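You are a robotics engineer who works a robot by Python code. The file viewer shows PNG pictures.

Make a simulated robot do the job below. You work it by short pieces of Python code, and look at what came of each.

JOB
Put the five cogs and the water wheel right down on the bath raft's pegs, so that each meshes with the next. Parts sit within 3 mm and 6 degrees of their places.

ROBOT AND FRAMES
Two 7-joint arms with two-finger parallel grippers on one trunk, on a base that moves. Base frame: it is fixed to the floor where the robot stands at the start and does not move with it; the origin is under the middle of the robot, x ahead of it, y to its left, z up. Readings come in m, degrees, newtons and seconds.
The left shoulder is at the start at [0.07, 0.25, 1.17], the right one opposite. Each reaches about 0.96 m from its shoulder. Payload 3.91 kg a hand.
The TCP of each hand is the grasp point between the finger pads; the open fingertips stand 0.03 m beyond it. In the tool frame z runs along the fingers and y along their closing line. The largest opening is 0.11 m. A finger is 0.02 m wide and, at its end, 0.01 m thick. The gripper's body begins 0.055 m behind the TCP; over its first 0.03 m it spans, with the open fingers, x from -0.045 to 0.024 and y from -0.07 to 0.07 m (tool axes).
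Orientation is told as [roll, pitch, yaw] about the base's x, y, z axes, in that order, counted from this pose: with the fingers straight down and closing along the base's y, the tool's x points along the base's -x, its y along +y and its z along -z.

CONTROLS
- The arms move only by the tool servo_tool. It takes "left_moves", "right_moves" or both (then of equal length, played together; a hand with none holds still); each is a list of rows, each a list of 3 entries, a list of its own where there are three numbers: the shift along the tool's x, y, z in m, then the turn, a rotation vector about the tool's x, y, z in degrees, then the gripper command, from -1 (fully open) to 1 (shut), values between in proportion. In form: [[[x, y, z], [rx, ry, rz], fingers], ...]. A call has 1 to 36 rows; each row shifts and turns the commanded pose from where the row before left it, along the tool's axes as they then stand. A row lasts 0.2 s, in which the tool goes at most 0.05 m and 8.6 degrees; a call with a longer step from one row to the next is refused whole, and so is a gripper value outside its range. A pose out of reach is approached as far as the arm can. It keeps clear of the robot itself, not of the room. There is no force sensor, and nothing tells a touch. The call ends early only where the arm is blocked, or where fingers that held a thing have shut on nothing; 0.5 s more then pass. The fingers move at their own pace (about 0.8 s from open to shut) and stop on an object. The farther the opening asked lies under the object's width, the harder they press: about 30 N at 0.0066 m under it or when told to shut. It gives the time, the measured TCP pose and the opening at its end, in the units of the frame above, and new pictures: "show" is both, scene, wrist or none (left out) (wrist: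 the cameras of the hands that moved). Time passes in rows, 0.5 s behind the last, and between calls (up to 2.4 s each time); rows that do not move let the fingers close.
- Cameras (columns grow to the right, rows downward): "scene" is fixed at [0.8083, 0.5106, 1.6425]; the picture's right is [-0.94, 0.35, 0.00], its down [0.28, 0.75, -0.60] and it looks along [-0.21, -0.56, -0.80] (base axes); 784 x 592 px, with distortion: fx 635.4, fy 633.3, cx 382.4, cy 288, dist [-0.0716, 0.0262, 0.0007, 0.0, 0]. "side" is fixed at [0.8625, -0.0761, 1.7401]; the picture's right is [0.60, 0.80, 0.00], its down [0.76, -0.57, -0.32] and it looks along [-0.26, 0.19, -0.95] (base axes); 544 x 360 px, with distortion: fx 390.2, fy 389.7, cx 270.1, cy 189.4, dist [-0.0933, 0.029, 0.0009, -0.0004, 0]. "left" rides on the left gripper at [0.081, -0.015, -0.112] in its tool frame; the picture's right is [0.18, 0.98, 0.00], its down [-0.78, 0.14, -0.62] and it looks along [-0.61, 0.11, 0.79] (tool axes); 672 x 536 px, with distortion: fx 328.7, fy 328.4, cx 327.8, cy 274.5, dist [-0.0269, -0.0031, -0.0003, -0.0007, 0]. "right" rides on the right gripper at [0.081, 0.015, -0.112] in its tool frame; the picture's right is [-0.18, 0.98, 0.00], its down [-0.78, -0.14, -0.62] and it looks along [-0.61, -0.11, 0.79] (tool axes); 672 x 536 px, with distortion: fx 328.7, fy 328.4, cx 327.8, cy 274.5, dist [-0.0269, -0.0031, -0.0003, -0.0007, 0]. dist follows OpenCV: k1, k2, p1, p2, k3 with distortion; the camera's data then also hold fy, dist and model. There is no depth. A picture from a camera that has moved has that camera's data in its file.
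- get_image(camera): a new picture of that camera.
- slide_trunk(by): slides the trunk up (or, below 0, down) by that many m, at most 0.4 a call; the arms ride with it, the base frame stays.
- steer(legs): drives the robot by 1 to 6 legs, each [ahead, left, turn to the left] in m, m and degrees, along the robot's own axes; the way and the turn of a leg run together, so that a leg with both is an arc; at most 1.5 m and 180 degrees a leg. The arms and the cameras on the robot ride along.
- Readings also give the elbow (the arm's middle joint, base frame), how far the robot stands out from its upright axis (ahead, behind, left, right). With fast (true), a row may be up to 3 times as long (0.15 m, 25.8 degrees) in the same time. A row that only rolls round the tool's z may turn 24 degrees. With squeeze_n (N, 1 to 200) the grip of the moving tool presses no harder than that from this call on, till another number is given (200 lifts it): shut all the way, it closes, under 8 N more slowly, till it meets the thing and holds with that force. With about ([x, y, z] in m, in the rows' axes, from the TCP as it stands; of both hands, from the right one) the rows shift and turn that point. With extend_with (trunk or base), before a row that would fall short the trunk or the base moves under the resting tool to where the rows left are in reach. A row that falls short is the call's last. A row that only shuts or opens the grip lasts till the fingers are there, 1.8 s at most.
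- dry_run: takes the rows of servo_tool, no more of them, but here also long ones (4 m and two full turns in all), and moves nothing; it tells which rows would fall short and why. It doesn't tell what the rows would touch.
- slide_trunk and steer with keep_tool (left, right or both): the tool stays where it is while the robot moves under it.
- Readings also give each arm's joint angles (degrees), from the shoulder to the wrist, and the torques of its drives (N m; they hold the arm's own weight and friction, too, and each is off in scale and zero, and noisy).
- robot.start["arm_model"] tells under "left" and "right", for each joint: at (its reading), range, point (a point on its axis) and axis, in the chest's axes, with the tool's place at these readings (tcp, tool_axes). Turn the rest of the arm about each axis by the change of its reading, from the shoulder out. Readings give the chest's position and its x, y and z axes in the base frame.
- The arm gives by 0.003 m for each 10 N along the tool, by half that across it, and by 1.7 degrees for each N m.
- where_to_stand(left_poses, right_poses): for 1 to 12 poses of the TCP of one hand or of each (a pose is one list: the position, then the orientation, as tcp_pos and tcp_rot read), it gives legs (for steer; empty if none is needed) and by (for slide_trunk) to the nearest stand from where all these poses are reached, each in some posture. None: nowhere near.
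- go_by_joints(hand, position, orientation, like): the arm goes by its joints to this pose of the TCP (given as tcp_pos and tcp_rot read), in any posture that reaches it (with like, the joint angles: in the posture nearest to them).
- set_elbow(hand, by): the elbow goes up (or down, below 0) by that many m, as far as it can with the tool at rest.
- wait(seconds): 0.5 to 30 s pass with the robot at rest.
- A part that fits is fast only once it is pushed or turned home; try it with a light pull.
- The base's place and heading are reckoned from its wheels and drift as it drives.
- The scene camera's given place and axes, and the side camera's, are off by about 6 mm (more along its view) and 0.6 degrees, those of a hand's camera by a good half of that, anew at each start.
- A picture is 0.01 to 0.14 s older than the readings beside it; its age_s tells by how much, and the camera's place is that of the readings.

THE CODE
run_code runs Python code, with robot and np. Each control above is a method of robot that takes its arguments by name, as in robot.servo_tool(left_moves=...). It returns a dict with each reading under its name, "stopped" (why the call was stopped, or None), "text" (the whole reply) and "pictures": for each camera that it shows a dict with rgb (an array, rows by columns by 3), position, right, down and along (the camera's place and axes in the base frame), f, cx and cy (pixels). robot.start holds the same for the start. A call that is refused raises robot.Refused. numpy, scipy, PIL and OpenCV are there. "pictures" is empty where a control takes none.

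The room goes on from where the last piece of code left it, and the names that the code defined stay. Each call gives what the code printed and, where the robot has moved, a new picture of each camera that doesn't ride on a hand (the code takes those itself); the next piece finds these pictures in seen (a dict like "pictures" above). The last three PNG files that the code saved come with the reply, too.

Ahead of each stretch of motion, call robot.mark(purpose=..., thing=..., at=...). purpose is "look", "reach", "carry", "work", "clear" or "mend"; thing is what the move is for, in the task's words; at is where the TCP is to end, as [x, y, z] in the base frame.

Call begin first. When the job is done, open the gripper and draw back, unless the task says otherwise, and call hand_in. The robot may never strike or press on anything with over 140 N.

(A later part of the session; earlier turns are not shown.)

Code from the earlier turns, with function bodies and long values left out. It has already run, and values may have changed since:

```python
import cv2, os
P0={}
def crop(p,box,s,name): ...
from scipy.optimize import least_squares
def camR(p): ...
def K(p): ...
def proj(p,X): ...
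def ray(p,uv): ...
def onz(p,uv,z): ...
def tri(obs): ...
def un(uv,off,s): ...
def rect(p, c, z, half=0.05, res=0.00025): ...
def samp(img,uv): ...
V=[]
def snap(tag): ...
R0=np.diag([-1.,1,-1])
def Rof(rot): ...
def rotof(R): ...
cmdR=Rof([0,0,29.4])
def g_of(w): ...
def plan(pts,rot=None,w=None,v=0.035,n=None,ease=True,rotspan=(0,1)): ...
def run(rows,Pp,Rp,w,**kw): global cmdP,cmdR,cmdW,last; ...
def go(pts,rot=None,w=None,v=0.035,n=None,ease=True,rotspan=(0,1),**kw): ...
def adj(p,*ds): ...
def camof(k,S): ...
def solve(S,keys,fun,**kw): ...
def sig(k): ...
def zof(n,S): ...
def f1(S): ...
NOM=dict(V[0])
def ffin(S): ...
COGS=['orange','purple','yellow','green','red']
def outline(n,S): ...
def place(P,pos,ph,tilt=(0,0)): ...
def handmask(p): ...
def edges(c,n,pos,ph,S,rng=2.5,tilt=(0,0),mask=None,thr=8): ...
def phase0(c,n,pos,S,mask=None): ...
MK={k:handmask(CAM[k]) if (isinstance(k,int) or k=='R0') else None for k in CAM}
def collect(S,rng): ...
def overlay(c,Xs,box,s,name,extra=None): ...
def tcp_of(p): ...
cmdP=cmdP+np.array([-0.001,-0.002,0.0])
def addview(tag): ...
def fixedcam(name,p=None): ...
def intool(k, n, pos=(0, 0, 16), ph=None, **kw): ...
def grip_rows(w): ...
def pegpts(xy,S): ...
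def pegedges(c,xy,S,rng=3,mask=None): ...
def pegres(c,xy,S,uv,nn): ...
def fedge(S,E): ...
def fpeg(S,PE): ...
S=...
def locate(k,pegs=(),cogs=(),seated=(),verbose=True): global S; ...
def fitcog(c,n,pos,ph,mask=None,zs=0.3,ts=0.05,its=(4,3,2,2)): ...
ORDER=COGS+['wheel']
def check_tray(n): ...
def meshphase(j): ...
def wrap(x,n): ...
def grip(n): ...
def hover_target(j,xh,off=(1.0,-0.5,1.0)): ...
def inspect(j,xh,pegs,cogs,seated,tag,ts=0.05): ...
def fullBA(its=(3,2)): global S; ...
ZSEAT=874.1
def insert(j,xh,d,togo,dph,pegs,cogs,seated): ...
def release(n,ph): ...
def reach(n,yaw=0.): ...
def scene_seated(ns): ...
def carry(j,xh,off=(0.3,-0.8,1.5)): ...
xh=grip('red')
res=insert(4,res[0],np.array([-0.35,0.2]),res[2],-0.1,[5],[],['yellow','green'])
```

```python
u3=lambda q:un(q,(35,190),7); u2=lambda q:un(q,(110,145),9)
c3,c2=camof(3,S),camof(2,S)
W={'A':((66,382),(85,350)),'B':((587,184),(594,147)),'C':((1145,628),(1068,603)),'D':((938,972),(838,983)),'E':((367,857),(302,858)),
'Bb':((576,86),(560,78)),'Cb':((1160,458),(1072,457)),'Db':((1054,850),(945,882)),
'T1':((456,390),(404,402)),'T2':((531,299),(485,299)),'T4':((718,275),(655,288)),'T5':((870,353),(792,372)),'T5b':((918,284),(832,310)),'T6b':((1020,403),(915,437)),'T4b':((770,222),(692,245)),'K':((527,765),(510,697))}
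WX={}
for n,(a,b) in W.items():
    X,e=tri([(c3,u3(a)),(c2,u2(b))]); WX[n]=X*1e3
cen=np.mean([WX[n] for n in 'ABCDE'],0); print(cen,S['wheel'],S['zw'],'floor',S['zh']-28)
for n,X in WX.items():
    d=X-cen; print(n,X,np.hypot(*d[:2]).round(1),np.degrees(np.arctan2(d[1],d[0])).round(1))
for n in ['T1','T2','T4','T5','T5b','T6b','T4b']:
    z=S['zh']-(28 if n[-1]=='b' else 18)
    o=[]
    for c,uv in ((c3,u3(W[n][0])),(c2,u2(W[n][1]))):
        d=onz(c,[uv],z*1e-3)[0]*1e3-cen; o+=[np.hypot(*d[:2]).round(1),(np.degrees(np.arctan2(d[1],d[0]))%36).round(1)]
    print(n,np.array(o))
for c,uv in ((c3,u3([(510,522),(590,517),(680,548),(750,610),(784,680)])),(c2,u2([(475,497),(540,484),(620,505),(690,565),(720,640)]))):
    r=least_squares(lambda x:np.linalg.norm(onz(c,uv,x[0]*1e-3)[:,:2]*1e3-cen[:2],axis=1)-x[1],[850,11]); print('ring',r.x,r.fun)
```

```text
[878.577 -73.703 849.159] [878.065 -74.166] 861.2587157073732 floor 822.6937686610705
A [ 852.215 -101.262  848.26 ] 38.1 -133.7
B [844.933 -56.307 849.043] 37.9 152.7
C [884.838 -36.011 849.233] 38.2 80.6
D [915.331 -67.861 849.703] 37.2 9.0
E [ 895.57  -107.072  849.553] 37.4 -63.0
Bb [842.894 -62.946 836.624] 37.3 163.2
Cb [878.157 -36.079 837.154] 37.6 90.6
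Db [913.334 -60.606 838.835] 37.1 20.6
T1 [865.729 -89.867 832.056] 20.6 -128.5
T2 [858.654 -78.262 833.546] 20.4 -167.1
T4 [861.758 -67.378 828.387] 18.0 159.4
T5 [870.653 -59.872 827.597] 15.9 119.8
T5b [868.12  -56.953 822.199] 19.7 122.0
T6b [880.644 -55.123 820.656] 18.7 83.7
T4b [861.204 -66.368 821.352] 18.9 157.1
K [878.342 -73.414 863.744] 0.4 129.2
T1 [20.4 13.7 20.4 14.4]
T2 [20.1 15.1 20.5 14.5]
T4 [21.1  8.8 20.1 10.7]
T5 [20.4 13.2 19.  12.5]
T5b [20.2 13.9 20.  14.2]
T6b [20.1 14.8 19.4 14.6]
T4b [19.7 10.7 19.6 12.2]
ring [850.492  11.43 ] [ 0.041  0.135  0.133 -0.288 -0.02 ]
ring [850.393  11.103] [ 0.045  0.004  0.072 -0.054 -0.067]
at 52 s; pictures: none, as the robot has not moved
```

```python
S['phwheel']=14.2; WC=np.array([878.4,-73.6])
now=robot.get_image(camera='scene')['pictures']['scene']
a=cv2.cvtColor(P0['scene']['rgb'][300:355,168:232],cv2.COLOR_RGB2GRAY); b=cv2.cvtColor(now['rgb'][295:360,163:237],cv2.COLOR_RGB2GRAY)
mt=cv2.minMaxLoc(cv2.matchTemplate(b,a,cv2.TM_CCOEFF_NORMED)); print(mt); assert mt[3]==(5,5)
release('red',res[4])
turn=wrap(meshphase(5)-S['phwheel'],'wheel'); print('turn needed',turn)
T=np.r_[WC*1e-3+[0.0,0.0005],0.8828]
robot.mark(purpose="reach",thing="water wheel",at=T.tolist())
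P=cmdP.copy(); u=(T-P)[:2]; u/=np.linalg.norm(u)
go([(P[0],P[1],0.915),(*(P[:2]+0.035*u),0.937),(*(T[:2]-0.035*u),0.935),(T[0],T[1],0.907),T],rot=[0,0,0],v=0.032,rotspan=(0.2,0.8))
k=addview('at wheel')
def wheelpts():
    a=np.radians(np.arange(5)*72.); t=np.radians(np.arange(10)*36.); c=np.radians(np.arange(36)*10.)
    f=lambda r,a,z:np.c_[r*np.cos(a),r*np.sin(a),np.full(len(a),z)]
    return np.vstack([f(37.8,a-np.radians(5.2),-1.5),f(37.4,a+np.radians(5.2),-13.3),f(20.3,t,-18),f(20.3,t,-28),f(11.1,c,0),f(10,c,12.5)])
overlay(camof(k,S),[place(wheelpts(),np.r_[WC,S['zh']],14.2)],(235,120,435,300),6,'a.png')
```

```text
(0.028344914317131042, 0.7799124717712402, (10, 0), (5, 5))
t 52.7 stopped None cmd [0.611 0.126 0.886] [0.  0.  1.5] tcp [0.6116, 0.1256, 0.8872] [-0.3, 0.1, 1.5] w 0.0377 
  q [81.2, 43.5, -93.3, 112.9, -99.6, 84.0, -82.1] tq [29.83, 2.02, 11.57, 1.5, 0.5, -0.13, -0.07] elb [0.6498, -0.2417, 1.1215] chest [0.0812, 0.0236, 1.168]
turn needed 2.0188894160430664
t 56.4 stopped None cmd [ 0.878 -0.073  0.883] [0. 0. 0.] tcp [0.8798, -0.0741, 0.8836] [-0.1, 0.1, 0.2] w 0.0377 
  q [81.6, 57.7, -91.1, 76.4, -92.5, 81.0, -131.7] tq [32.46, 3.88, 11.37, -0.2, 0.41, -0.25, 0.08] elb [0.6209, -0.3362, 1.1364] chest [0.0791, 0.0219, 1.1688]
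view 31 at wheel tcp by cam [880.8 -74.  883.3] [-0.15  0.24  0.21] minus cmd [ 2.4 -0.9  0.5]
at 56 s; pictures: scene, side, a.png
```

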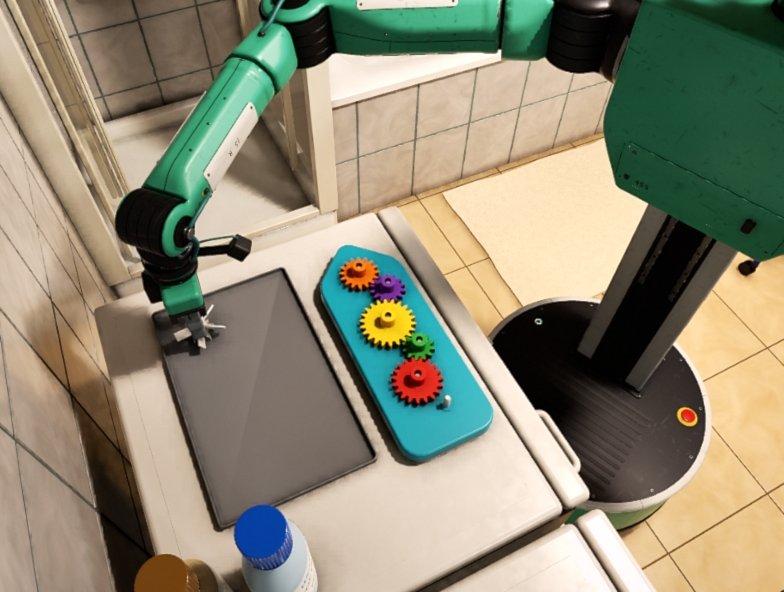

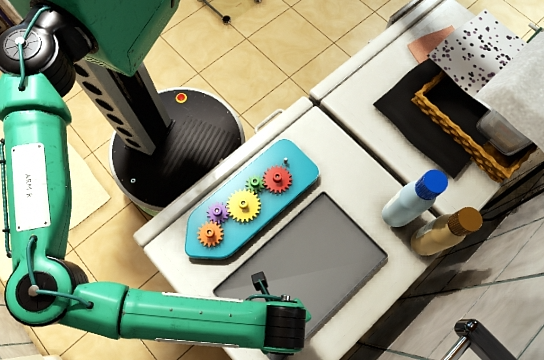

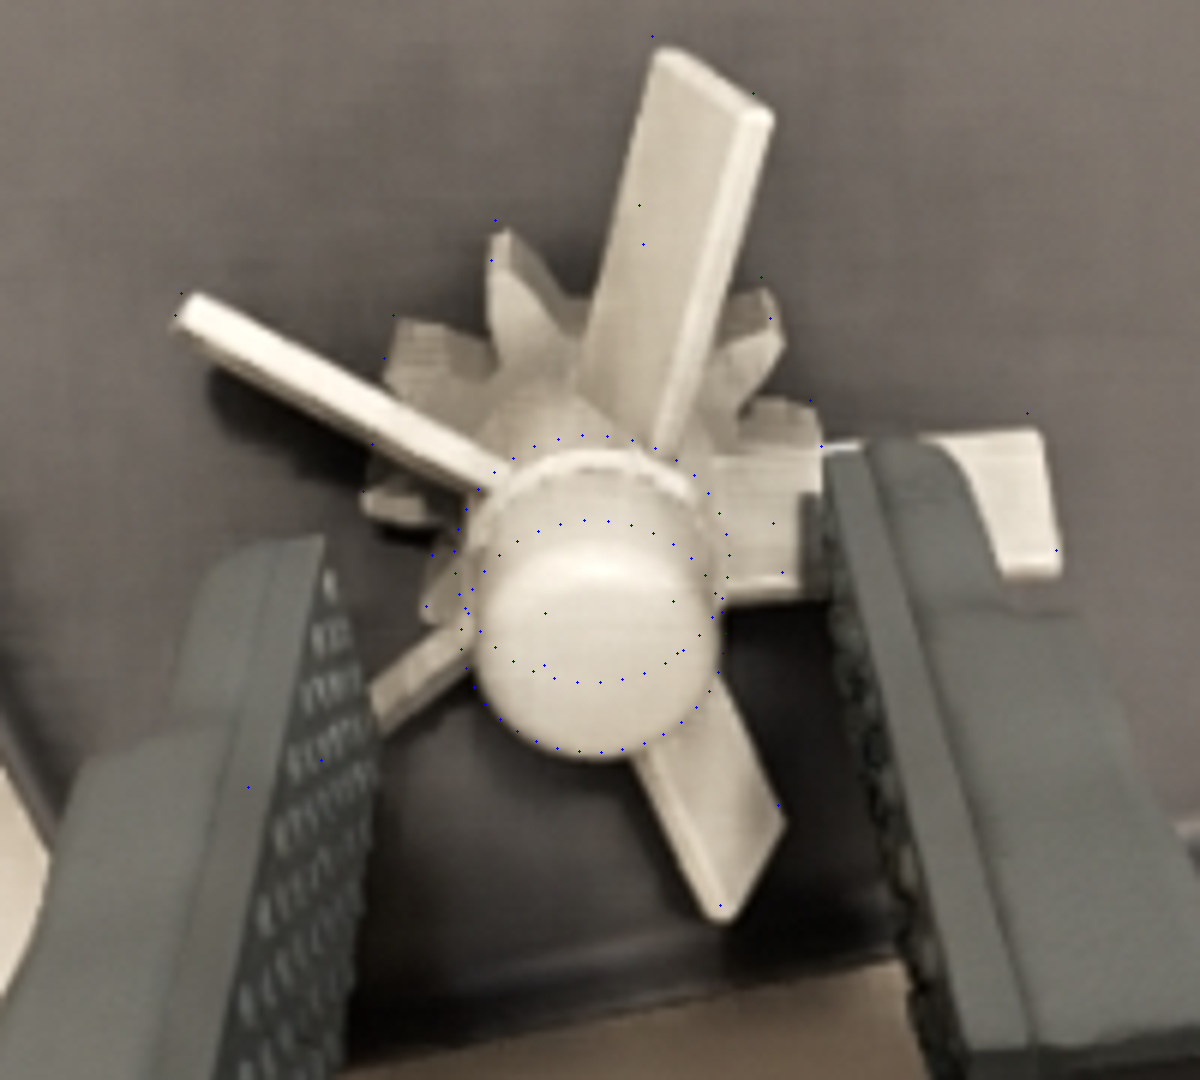

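```python
def toolcam(k):
    p=dict(V[k]); p.update(position=R0@NOM['position'],right=R0@NOM['right'],down=R0@NOM['down'],along=R0@NOM['along']); return adj(p,S['he'])
WP={0:(722,921),1:(1061,570),2:(760,112),3:(183,308),5:(783,822),6:(1036,432),7:(666,50),15:(499,270),25:(501,232),13:(777,335),23:(767,290),16:(389,369),26:(400,323),22:(815,410),17:(364,500)}
WI=list(WP); WU=un(list(WP.values()),(235,120),6)
def fitwheel(k,I,U,zs=10,ts=0.05,z0=-32.7):
    c=toolcam(k); P=wheelpts()[I]
    r=least_squares(lambda x:np.r_[(proj(c,place(P,x[:3],x[3],x[4:]))-U).ravel()/0.5,(x[2]-z0)/zs,x[4:]/ts],[0,0,z0,14,0,0],loss='soft_l1')
    return r.x,np.sqrt(np.mean(r.fun**2))*.5
print(fitwheel(31,WI,WU),fitwheel(31,WI,WU,zs=0.1),fitwheel(31,WI,WU,ts=5),sep='\n')
run(grip_rows(0),cmdP,cmdR,0.0)
k=addview('wheel gripped')
def track(k0,k1,U):
    g=lambda k:cv2.resize(cv2.cvtColor(V[k]['rgb'],cv2.COLOR_RGB2GRAY),None,fx=8,fy=8,interpolation=cv2.INTER_CUBIC)
    A,B=g(k0),g(k1); out=[]; sc_=[]
    for u in U:
        x,y=np.round((u+.5)*8-.5).astype(int); h=40; s=48
        m=cv2.minMaxLoc(cv2.matchTemplate(B[y-h-s:y+h+s,x-h-s:x+h+s],A[y-h:y+h,x-h:x+h],cv2.TM_CCOEFF_NORMED))
        out.append(u+(np.array(m[3])-s)/8); sc_.append(m[1])
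    return np.array(out),np.array(sc_)
U2,q=track(31,k,WU); print(np.c_[WI,U2-WU,q])
ok=q>0.9; xw,e=fitwheel(k,np.array(WI)[ok],U2[ok],zs=0.3); print(xw,e,fitwheel(k,np.array(WI)[ok],U2[ok],ts=5))
overlay(toolcam(k),[place(wheelpts(),xw[:3],xw[3])],(235,120,435,300),6,'a.png')
scene_seated(COGS)
```

```text
(array([ -1.617,   0.827, -30.91 ,  13.398,   0.009,   0.005]), np.float64(0.3573018653615717))
(array([ -0.975,   0.812, -32.629,  13.446,   0.01 ,  -0.001]), np.float64(0.5353720729299689))
(array([ -1.586,   0.622, -30.943,  13.633,   0.788,   0.227]), np.float64(0.2958328580606418))
t 56.9 stopped None cmd [ 0.878 -0.073  0.883] [0. 0. 0.] tcp [0.8801, -0.0749, 0.883] [-0.1, 0.2, 0.2] w 0.0173 
  q [81.5, 57.6, -91.1, 76.3, -92.5, 81.1, -131.7] tq [32.12, 2.82, 11.62, -0.75, 0.43, -0.2, 0.06] elb [0.6188, -0.3363, 1.1337] chest [0.079, 0.0219, 1.1687]
view 32 wheel gripped tcp by cam [880.5 -74.3 882.8] [-0.24  0.28  0.22] minus cmd [ 2.1 -1.2 -0. ]
[[ 0.    -2.     0.     0.849]
 [ 1.    -1.125  0.25   0.995]
 [ 2.    -1.75   0.     0.998]
 [ 3.    -1.5    0.375  0.996]
 [ 5.    -2.5   -6.     0.484]
 [ 6.    -1.25   0.     0.996]
 [ 7.    -1.75   0.25   0.992]
 [15.    -1.25   0.5    0.945]
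 [25.    -1.125  0.     0.94 ]
 [13.    -1.125  0.     0.987]
 [23.    -1.     0.25   0.972]
 [16.    -1.5    0.125  0.983]
 [26.    -1.5    0.375  0.974]
 [22.    -1.25  -0.125  0.958]
 [17.    -1.     0.25   0.894]]
[ -1.226   0.19  -32.077  13.524   0.009   0.005] 0.4755536217014215 (array([ -1.585,  -0.008, -30.947,  13.716,   0.77 ,   0.381]), np.float64(0.262325211110459))
scene orange (array([625.721, -78.102, 874.109,   5.764,  -0.003,  -0.006]), 0.31, 176) [625.519 -79.299] 6.22
scene purple (array([594.695, -35.18 , 874.085,  -4.643,  -0.003,  -0.005]), 0.33, 141) [593.421 -37.095] -4.81
scene yellow (array([616.381,  23.115, 874.148,  -6.686,  -0.009,  -0.009]), 0.29, 243) [615.813  22.205] -6.63
scene green (array([589.773,  76.474, 874.078,  -0.444,   0.   ,  -0.005]), 0.32, 109) [588.293  75.518] -0.54
scene red (array([611.794, 126.198, 874.179,  -6.691,  -0.018,  -0.004]), 0.31, 212) [611.085 125.199] -6.47
at 57 s; pictures: scene, side, a.png
```

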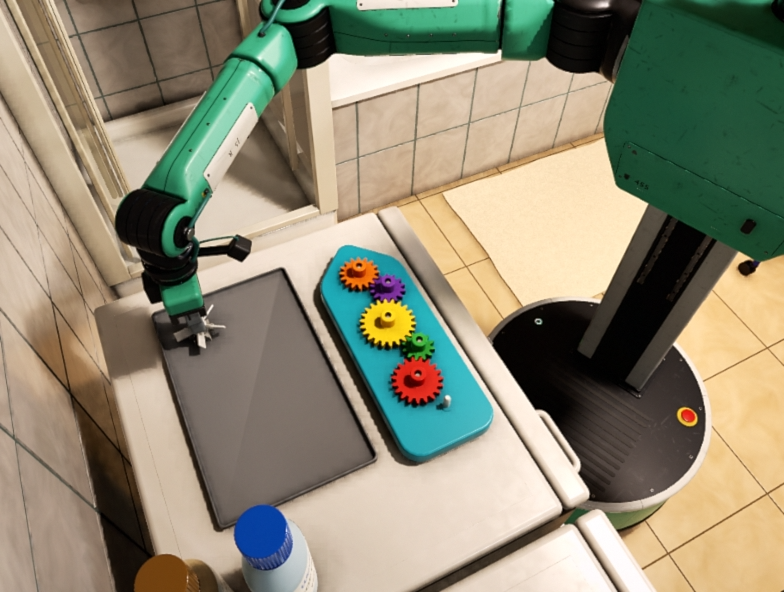

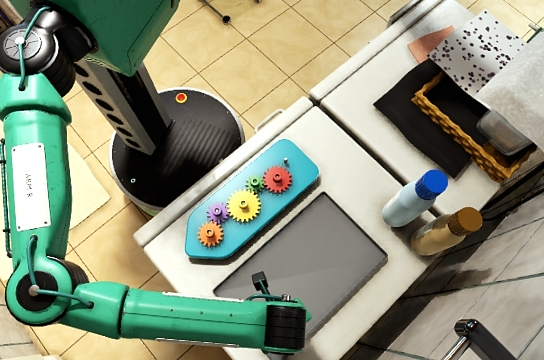

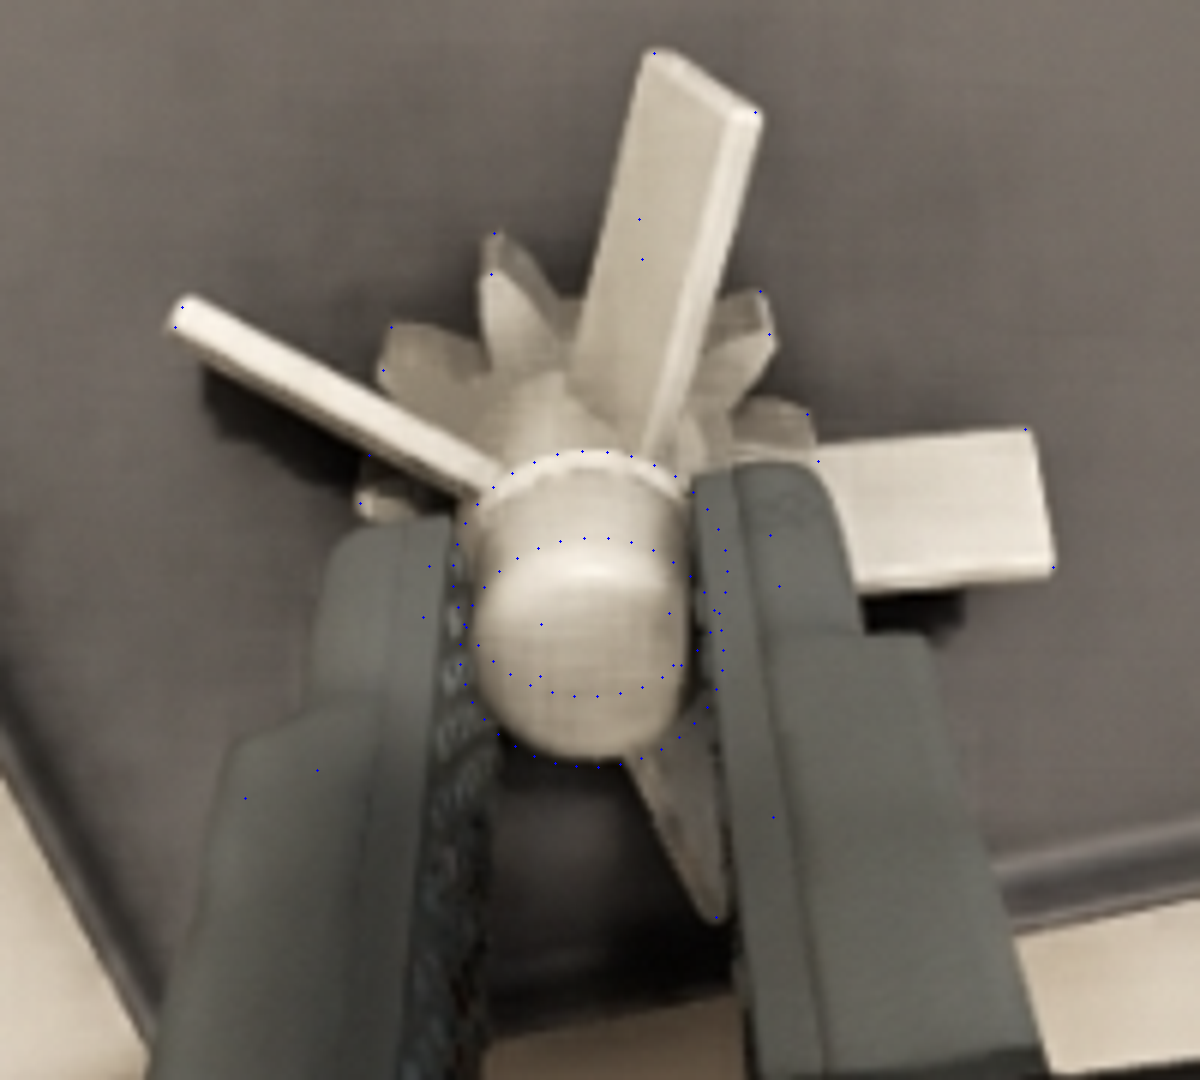

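```python
WI2=np.array(WI)[ok]; WU2=U2[ok]
T,yaw=hover_target(5,xw,(0.2,-0.3,0.0)); print(T,yaw)
robot.mark(purpose="carry",thing="water wheel",at=[float(T[0]),float(T[1]),0.905])
P=cmdP.copy(); u=(T-P)[:2]; u/=np.linalg.norm(u)
go([(*(P[:2]+0.003*u),0.912),(*(P[:2]+0.08*u),0.955),T+np.r_[-0.025*u,0.019],T],rot=[0,0,yaw],rotspan=(0.15,0.95))
def inspectw(tag):
    k=addview(tag); U,q=track(32,k,WU2); good=(q>0.8)&(np.linalg.norm(U-WU2-np.median(U-WU2,0),axis=1)<1.5)
    print('shift px',(U-WU2)[good].mean(0),good.sum())
    x,e=fitwheel(k,WI2[good],U[good],zs=0.3); print('in hand',x,e)
    a,b=locate(k,[],[],['yellow','green','red'])
    g=a+b@R0@x[:3]; d=S['p5']-g[:2]; dph=wrap(meshphase(5)-x[3]-rotof(b)[2],'wheel')
    print('shoulder',g,'peg minus hub',d,'to go',round(g[2]-ZSEAT,2),'phase off',round(dph,2))
    overlay(camof(k,S),[place(outline(q,S)[0],np.r_[S['p%d'%ORDER.index(q)],ZSEAT],S['sph'+q]) for q in ['yellow','green','red']]+[place(wheelpts(),g,x[3]+rotof(b)[2])],(60,100,460,350),3.4,'a.png')
    return x,d,g[2]-ZSEAT,dph,(U-WU2)[good].mean(0)
res=inspectw('over p5')
```

```text
[0.587 0.17  0.935] 2.694663532591676
t 60.9 stopped None cmd [0.587 0.17  0.935] [0.  0.  2.7] tcp [0.5873, 0.1703, 0.9361] [-0.2, -0.1, 2.4] w 0.0173 
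  q [84.9, 36.8, -90.6, 112.0, -95.4, 88.2, -77.8] tq [32.38, 0.61, 11.93, 0.12, 0.5, -0.08, 0.02] elb [0.6591, -0.196, 1.1412] chest [0.0792, 0.0246, 1.1711]
view 33 over p5 tcp by cam [587.5 170.8 935.1] [-0.1  -0.05  2.63] minus cmd [ 0.4  0.8 -0. ]
shift px [-0.146 -0.125] 12
in hand [ -1.357   0.133 -31.949  13.519   0.008   0.007] 0.554306221670816
located [586.99 170.2  935.82] [-0.16 -0.07  2.7 ] minus cmd [-0.07  0.14  0.7 ] d [ 0.03 -0.01  0.09 -0.72  0.03 -0.83] rms 0.3 [] [233, 117, 100] {'sphyellow': np.float64(-6.63), 'sphgreen': np.float64(-0.72), 'sphred': np.float64(-7.03)}
shoulder [585.671 170.187 903.866] peg minus hub [ 0.35  -0.291] to go 29.77 phase off 1.06
at 61 s; pictures: scene, side, a.png
```

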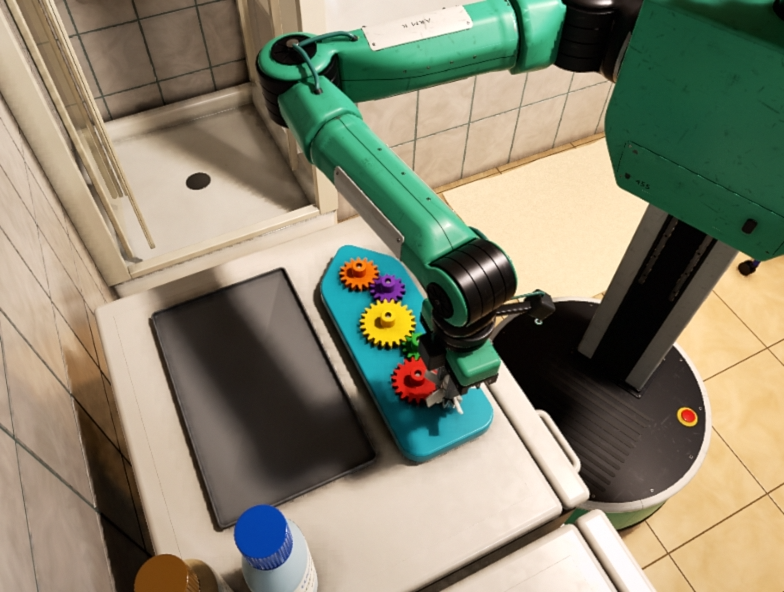

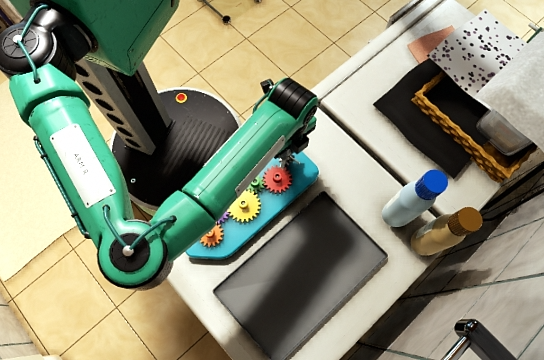

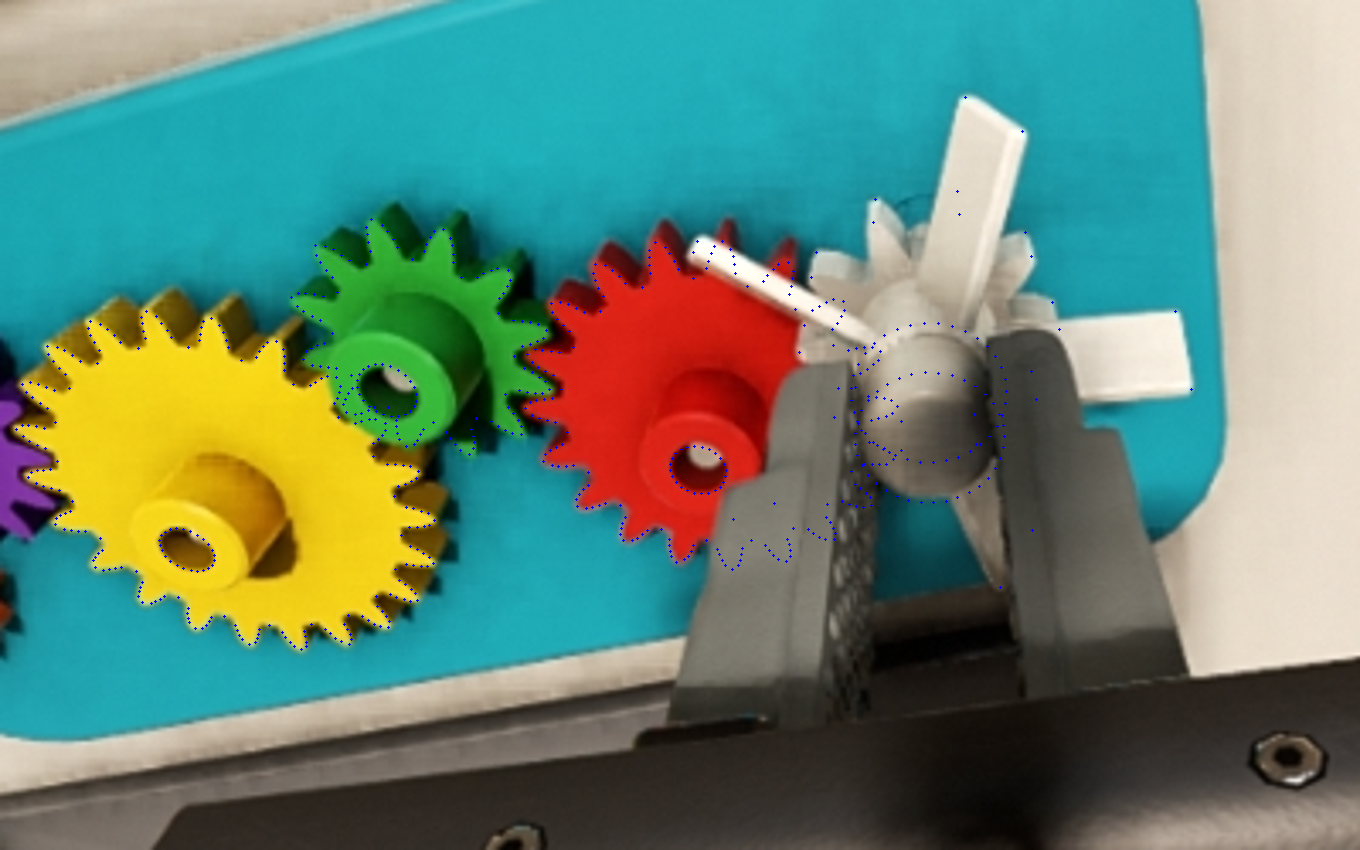

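```python
d=np.array([0.35,-0.3]); yaw=rotof(cmdR)[2]+0.5
go([cmdP+np.r_[d,-4]*1e-3,cmdP+np.r_[d,-(res[2]-15.5)]*1e-3],rot=[0,0,yaw],n=4,ease=False,rotspan=(0,0.5))
res=inspectw('on p5')
assert res[2]<17.2 and np.linalg.norm(res[4])<1.5 and np.linalg.norm(res[1])<1.6 and abs(res[3])<2.5
t3=cmdP+[0,0,-(res[2]+1.3)*1e-3]
robot.mark(purpose="work",thing="water wheel",at=[float(v) for v in t3])
go([t3],n=4)
res=inspectw('seated p5')
```

```text
t 62.0 stopped None cmd [0.587 0.17  0.921] [0.  0.  3.2] tcp [0.5868, 0.1708, 0.9218] [-0.1, 0.1, 3.1] w 0.0173 
  q [83.7, 36.8, -91.2, 111.5, -96.6, 87.2, -78.7] tq [32.54, 2.67, 12.06, -0.48, 0.23, 0.33, -0.02] elb [0.6568, -0.1946, 1.1324] chest [0.0789, 0.0248, 1.1711]
view 34 on p5 tcp by cam [587.3 169.7 921.5] [-0.06  0.13  3.19] minus cmd [-0.2 -0.   0.7]
shift px [-0.146 -0.073] 12
in hand [ -1.4     0.141 -31.747  13.579   0.008   0.007] 0.5374449163404564
located [587.48 170.14 921.86] [-0.02  0.08  3.25] minus cmd [0.07 0.38 1.02] d [ 0.05 -0.08  0.02  0.26  0.23 -0.16] rms 0.28 [] [226, 117, 114] {'sphyellow': np.float64(-6.68), 'sphgreen': np.float64(-0.73), 'sphred': np.float64(-6.82)}
shoulder [586.032 170.194 890.118] peg minus hub [-0.011 -0.297] to go 16.02 phase off 0.04
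t 63.0 stopped None cmd [0.587 0.17  0.903] [0.  0.  3.2] tcp [0.5881, 0.17, 0.9061] [-0.1, -0.1, 3.0] w 0.0173 
  q [82.4, 36.8, -92.0, 111.3, -98.4, 86.0, -78.7] tq [28.31, 0.72, 9.13, 0.53, 0.54, 0.06, 0.01] elb [0.6541, -0.1964, 1.1261] chest [0.079, 0.0248, 1.1712]
view 35 seated p5 tcp by cam [587.8 168.5 905.2] [ 0.05 -0.02  3.04] minus cmd [ 0.4 -1.2  1.7]
shift px [-0.083 -0.021] 12
in hand [ -1.389   0.169 -31.696  13.592   0.008   0.005] 0.536526141732452
located [587.45 169.71 906.16] [ 0.04 -0.09  3.23] minus cmd [ 0.05 -0.06  2.64] d [ 0.07 -0.12  0.16  0.84  0.02 -1.06] rms 0.34 [] [220, 115, 113] {'sphyellow': np.float64(-6.84), 'sphgreen': np.float64(-0.89), 'sphred': np.float64(-6.86)}
shoulder [586.102 169.822 874.467] peg minus hub [-0.081  0.075] to go 0.37 phase off 0.12
at 63 s; pictures: scene, side, a.png
```

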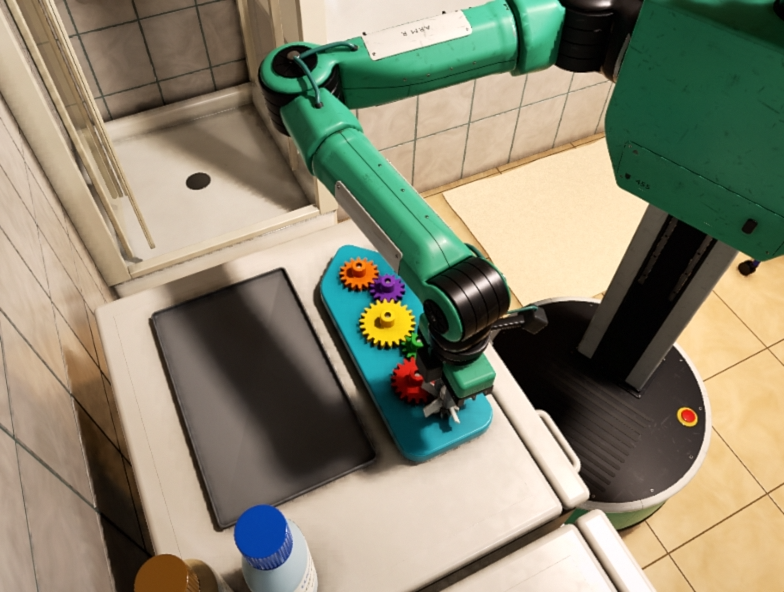

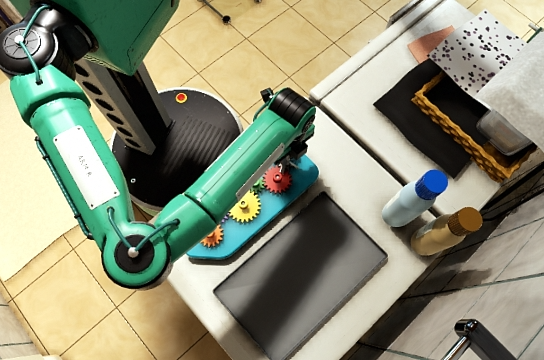

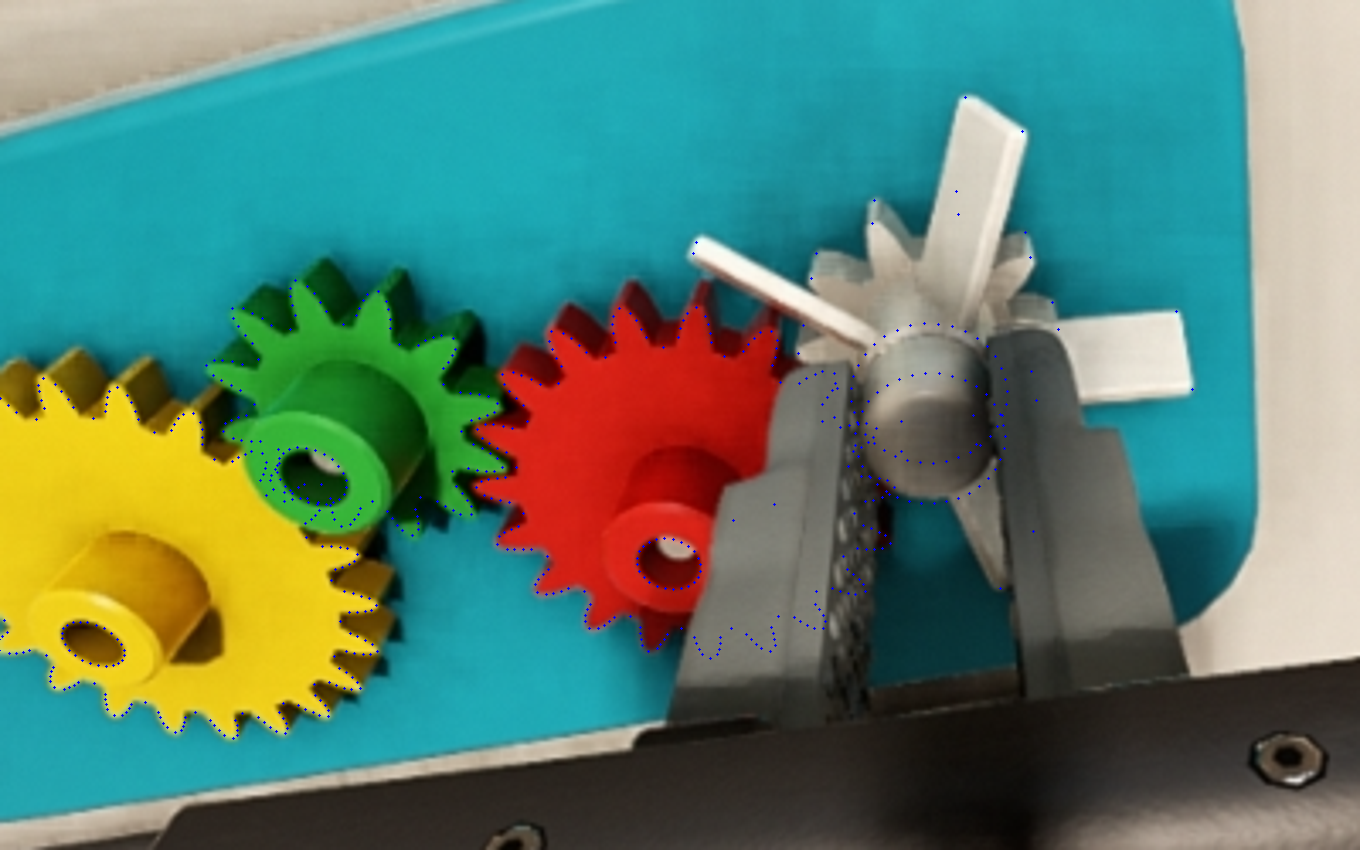

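```python
robot.mark(purpose="clear",thing="water wheel",at=[0.575,0.15,1.04])
go([cmdP+[0,0,0.001]],w=0.04,n=2)
P=cmdP.copy()
go([(P[0],P[1],0.95),(0.575,0.15,1.04)],w=0.11)
k=addview('final'); a,b=locate(k,[],[],COGS); c=camof(k,S)
for j,n in enumerate(COGS):
    x,e,m=fitcog(c,n,np.r_[S['p%d'%j],ZSEAT],S['sph'+n],MK[k],zs=10,ts=5); print(n,x[:3]-np.r_[S['p%d'%j],ZSEAT],x[4:],e,m,'phase off',round(wrap(meshphase(j)-x[3],n),2) if j else '')
overlay(c,[place(wheelpts(),np.r_[S['p5'],ZSEAT],16.8)],(60,100,400,260),4,'a.png')
cs=fixedcam('scene'); overlay(cs,[place(wheelpts()[:10],np.r_[S['p5']+[0.6,1.0],ZSEAT],16.8)],(310,235,510,470),5,'b.png')
```

```text
t 63.8 stopped None cmd [0.587 0.17  0.904] [0.  0.  3.2] tcp [0.588, 0.1696, 0.9046] [-0.1, -0.1, 3.0] w 0.0402 
  q [82.2, 36.9, -92.1, 111.4, -98.6, 85.9, -78.7] tq [33.2, 0.16, 11.17, 0.84, 0.55, -0.16, -0.04] elb [0.6545, -0.1989, 1.1231] chest [0.0791, 0.0246, 1.171]
t 65.3 stopped None cmd [0.575 0.15  1.04 ] [0.  0.  3.2] tcp [0.5753, 0.1487, 1.0412] [-0.2, 0.0, 3.0] w 0.1097 
  q [94.1, 39.5, -84.6, 116.2, -83.8, 95.7, -76.4] tq [29.9, -0.8, 11.39, -2.82, 0.5, -0.04, -0.01] elb [0.657, -0.2114, 1.1902] chest [0.0801, 0.0234, 1.1687]
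view 36 final tcp by cam [ 573.5  148.6 1040.3] [-0.01  0.1   3.22] minus cmd [-1.5 -1.4  0.3]
located [ 573.53  148.02 1040.94] [-0.07  0.08  3.29] minus cmd [-1.47 -1.98  0.94] d [ 0.03 -0.    0.09 -0.53  0.39 -0.49] rms 0.28 [] [170, 144, 209, 127, 199] {'sphorange': np.float64(5.97), 'sphpurple': np.float64(-4.76), 'sphyellow': np.float64(-6.57), 'sphgreen': np.float64(-0.65), 'sphred': np.float64(-6.54)}
orange [-0.367 -0.313  0.012] [0.122 0.192] 0.27 170 phase off 
purple [0.331 0.852 0.532] [-0.162  0.233] 0.26 144 phase off 0.37
yellow [-0.445  0.281  0.907] [-0.085  0.055] 0.23 208 phase off 0.4
green [ 0.874 -0.311 -0.963] [ 0.141 -0.006] 0.19 126 phase off -0.24
red [-0.857  0.239  1.391] [-0.117 -0.15 ] 0.23 197 phase off -0.1
at 65 s; pictures: scene, side, a.png, b.png
```

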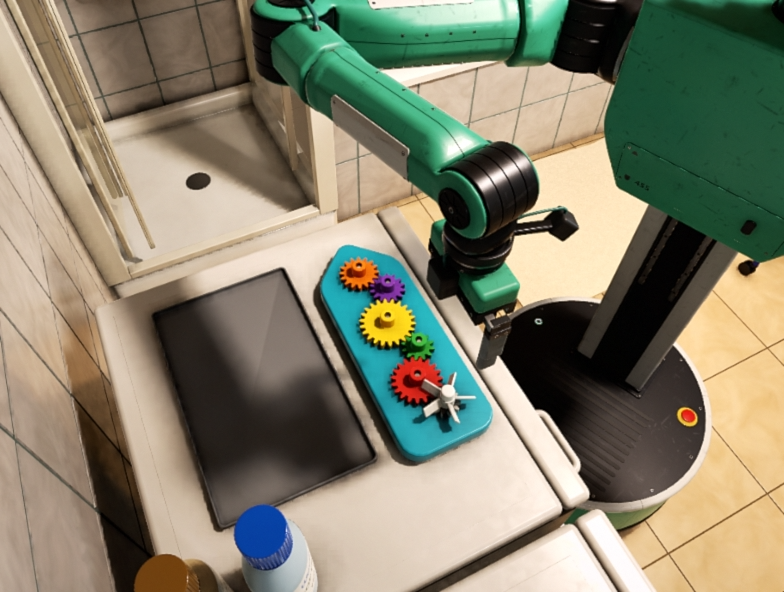

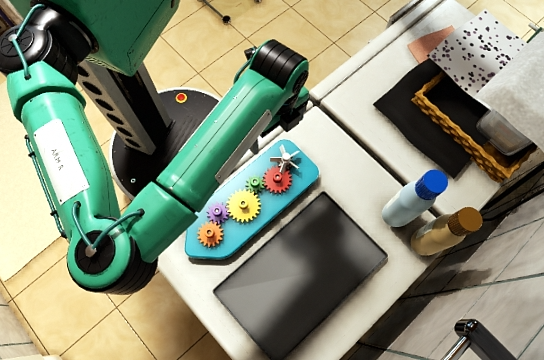

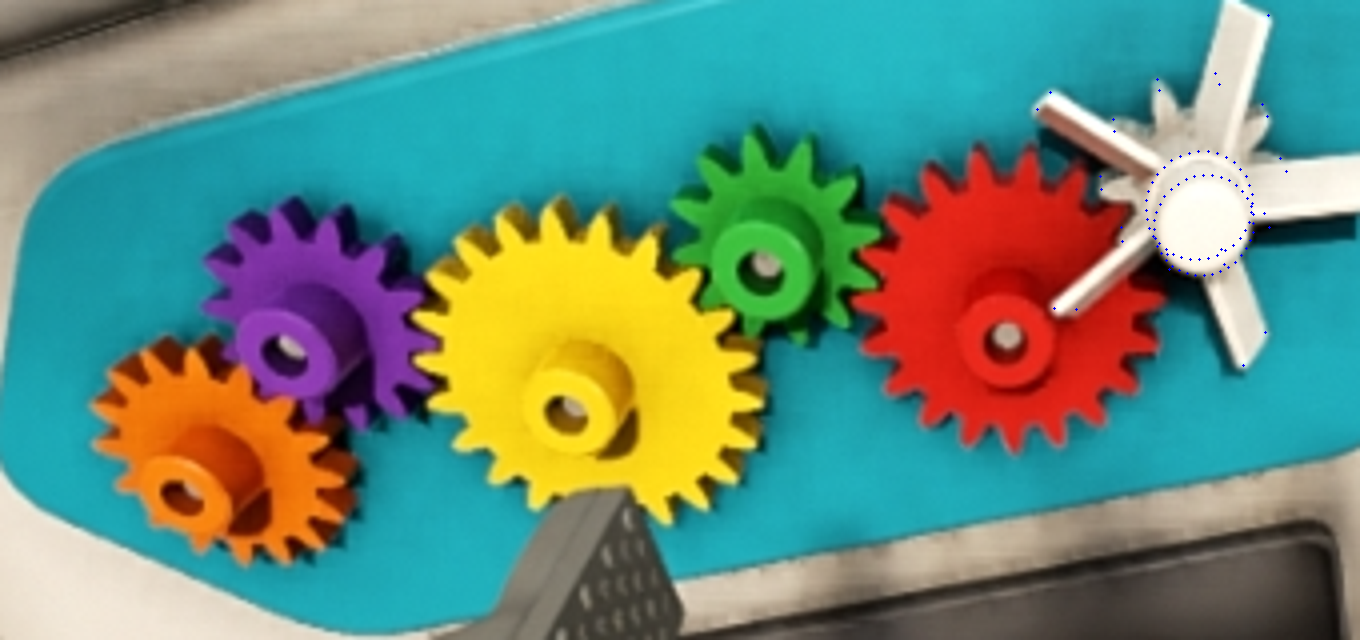

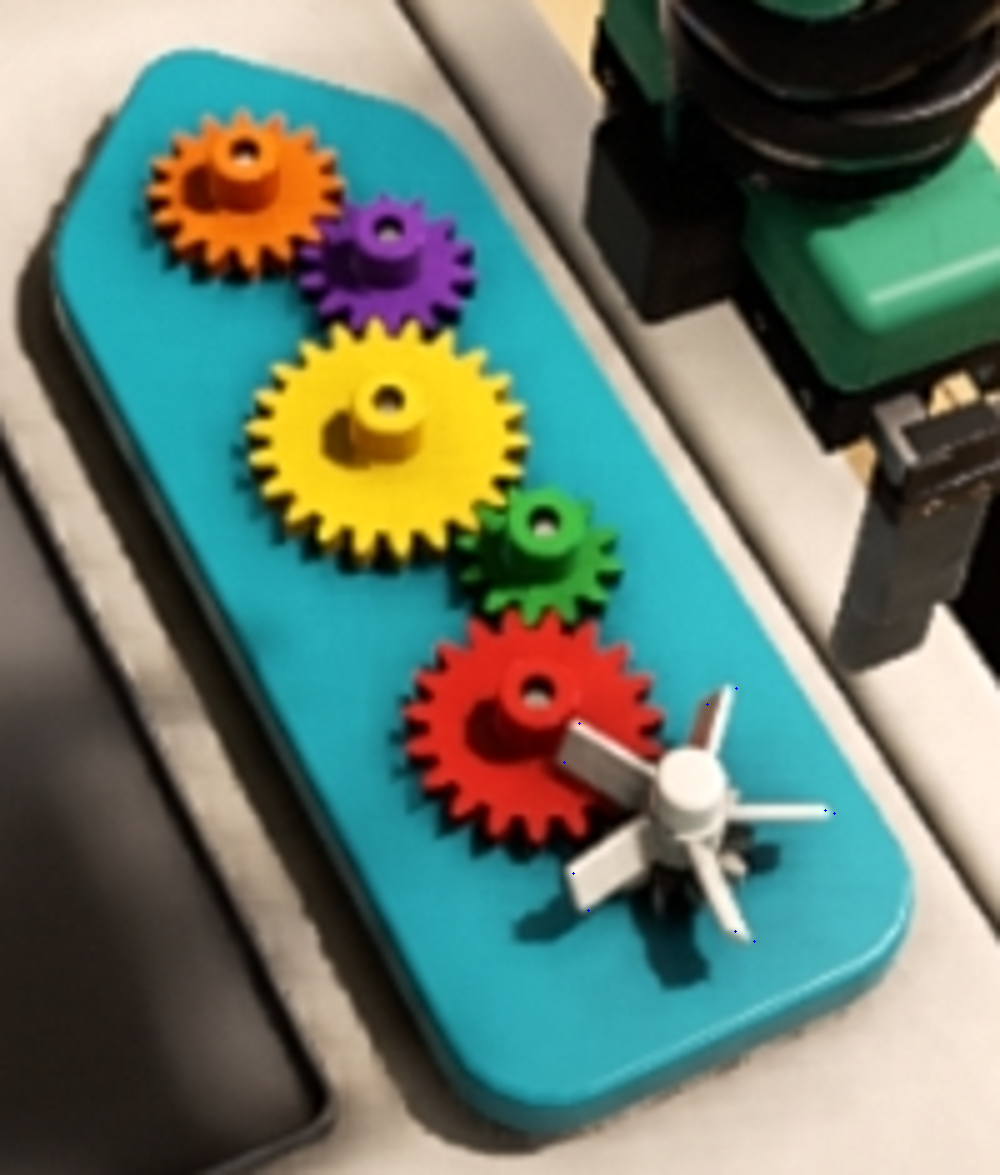

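Request:
hand_in()

```text
Handed in.
```

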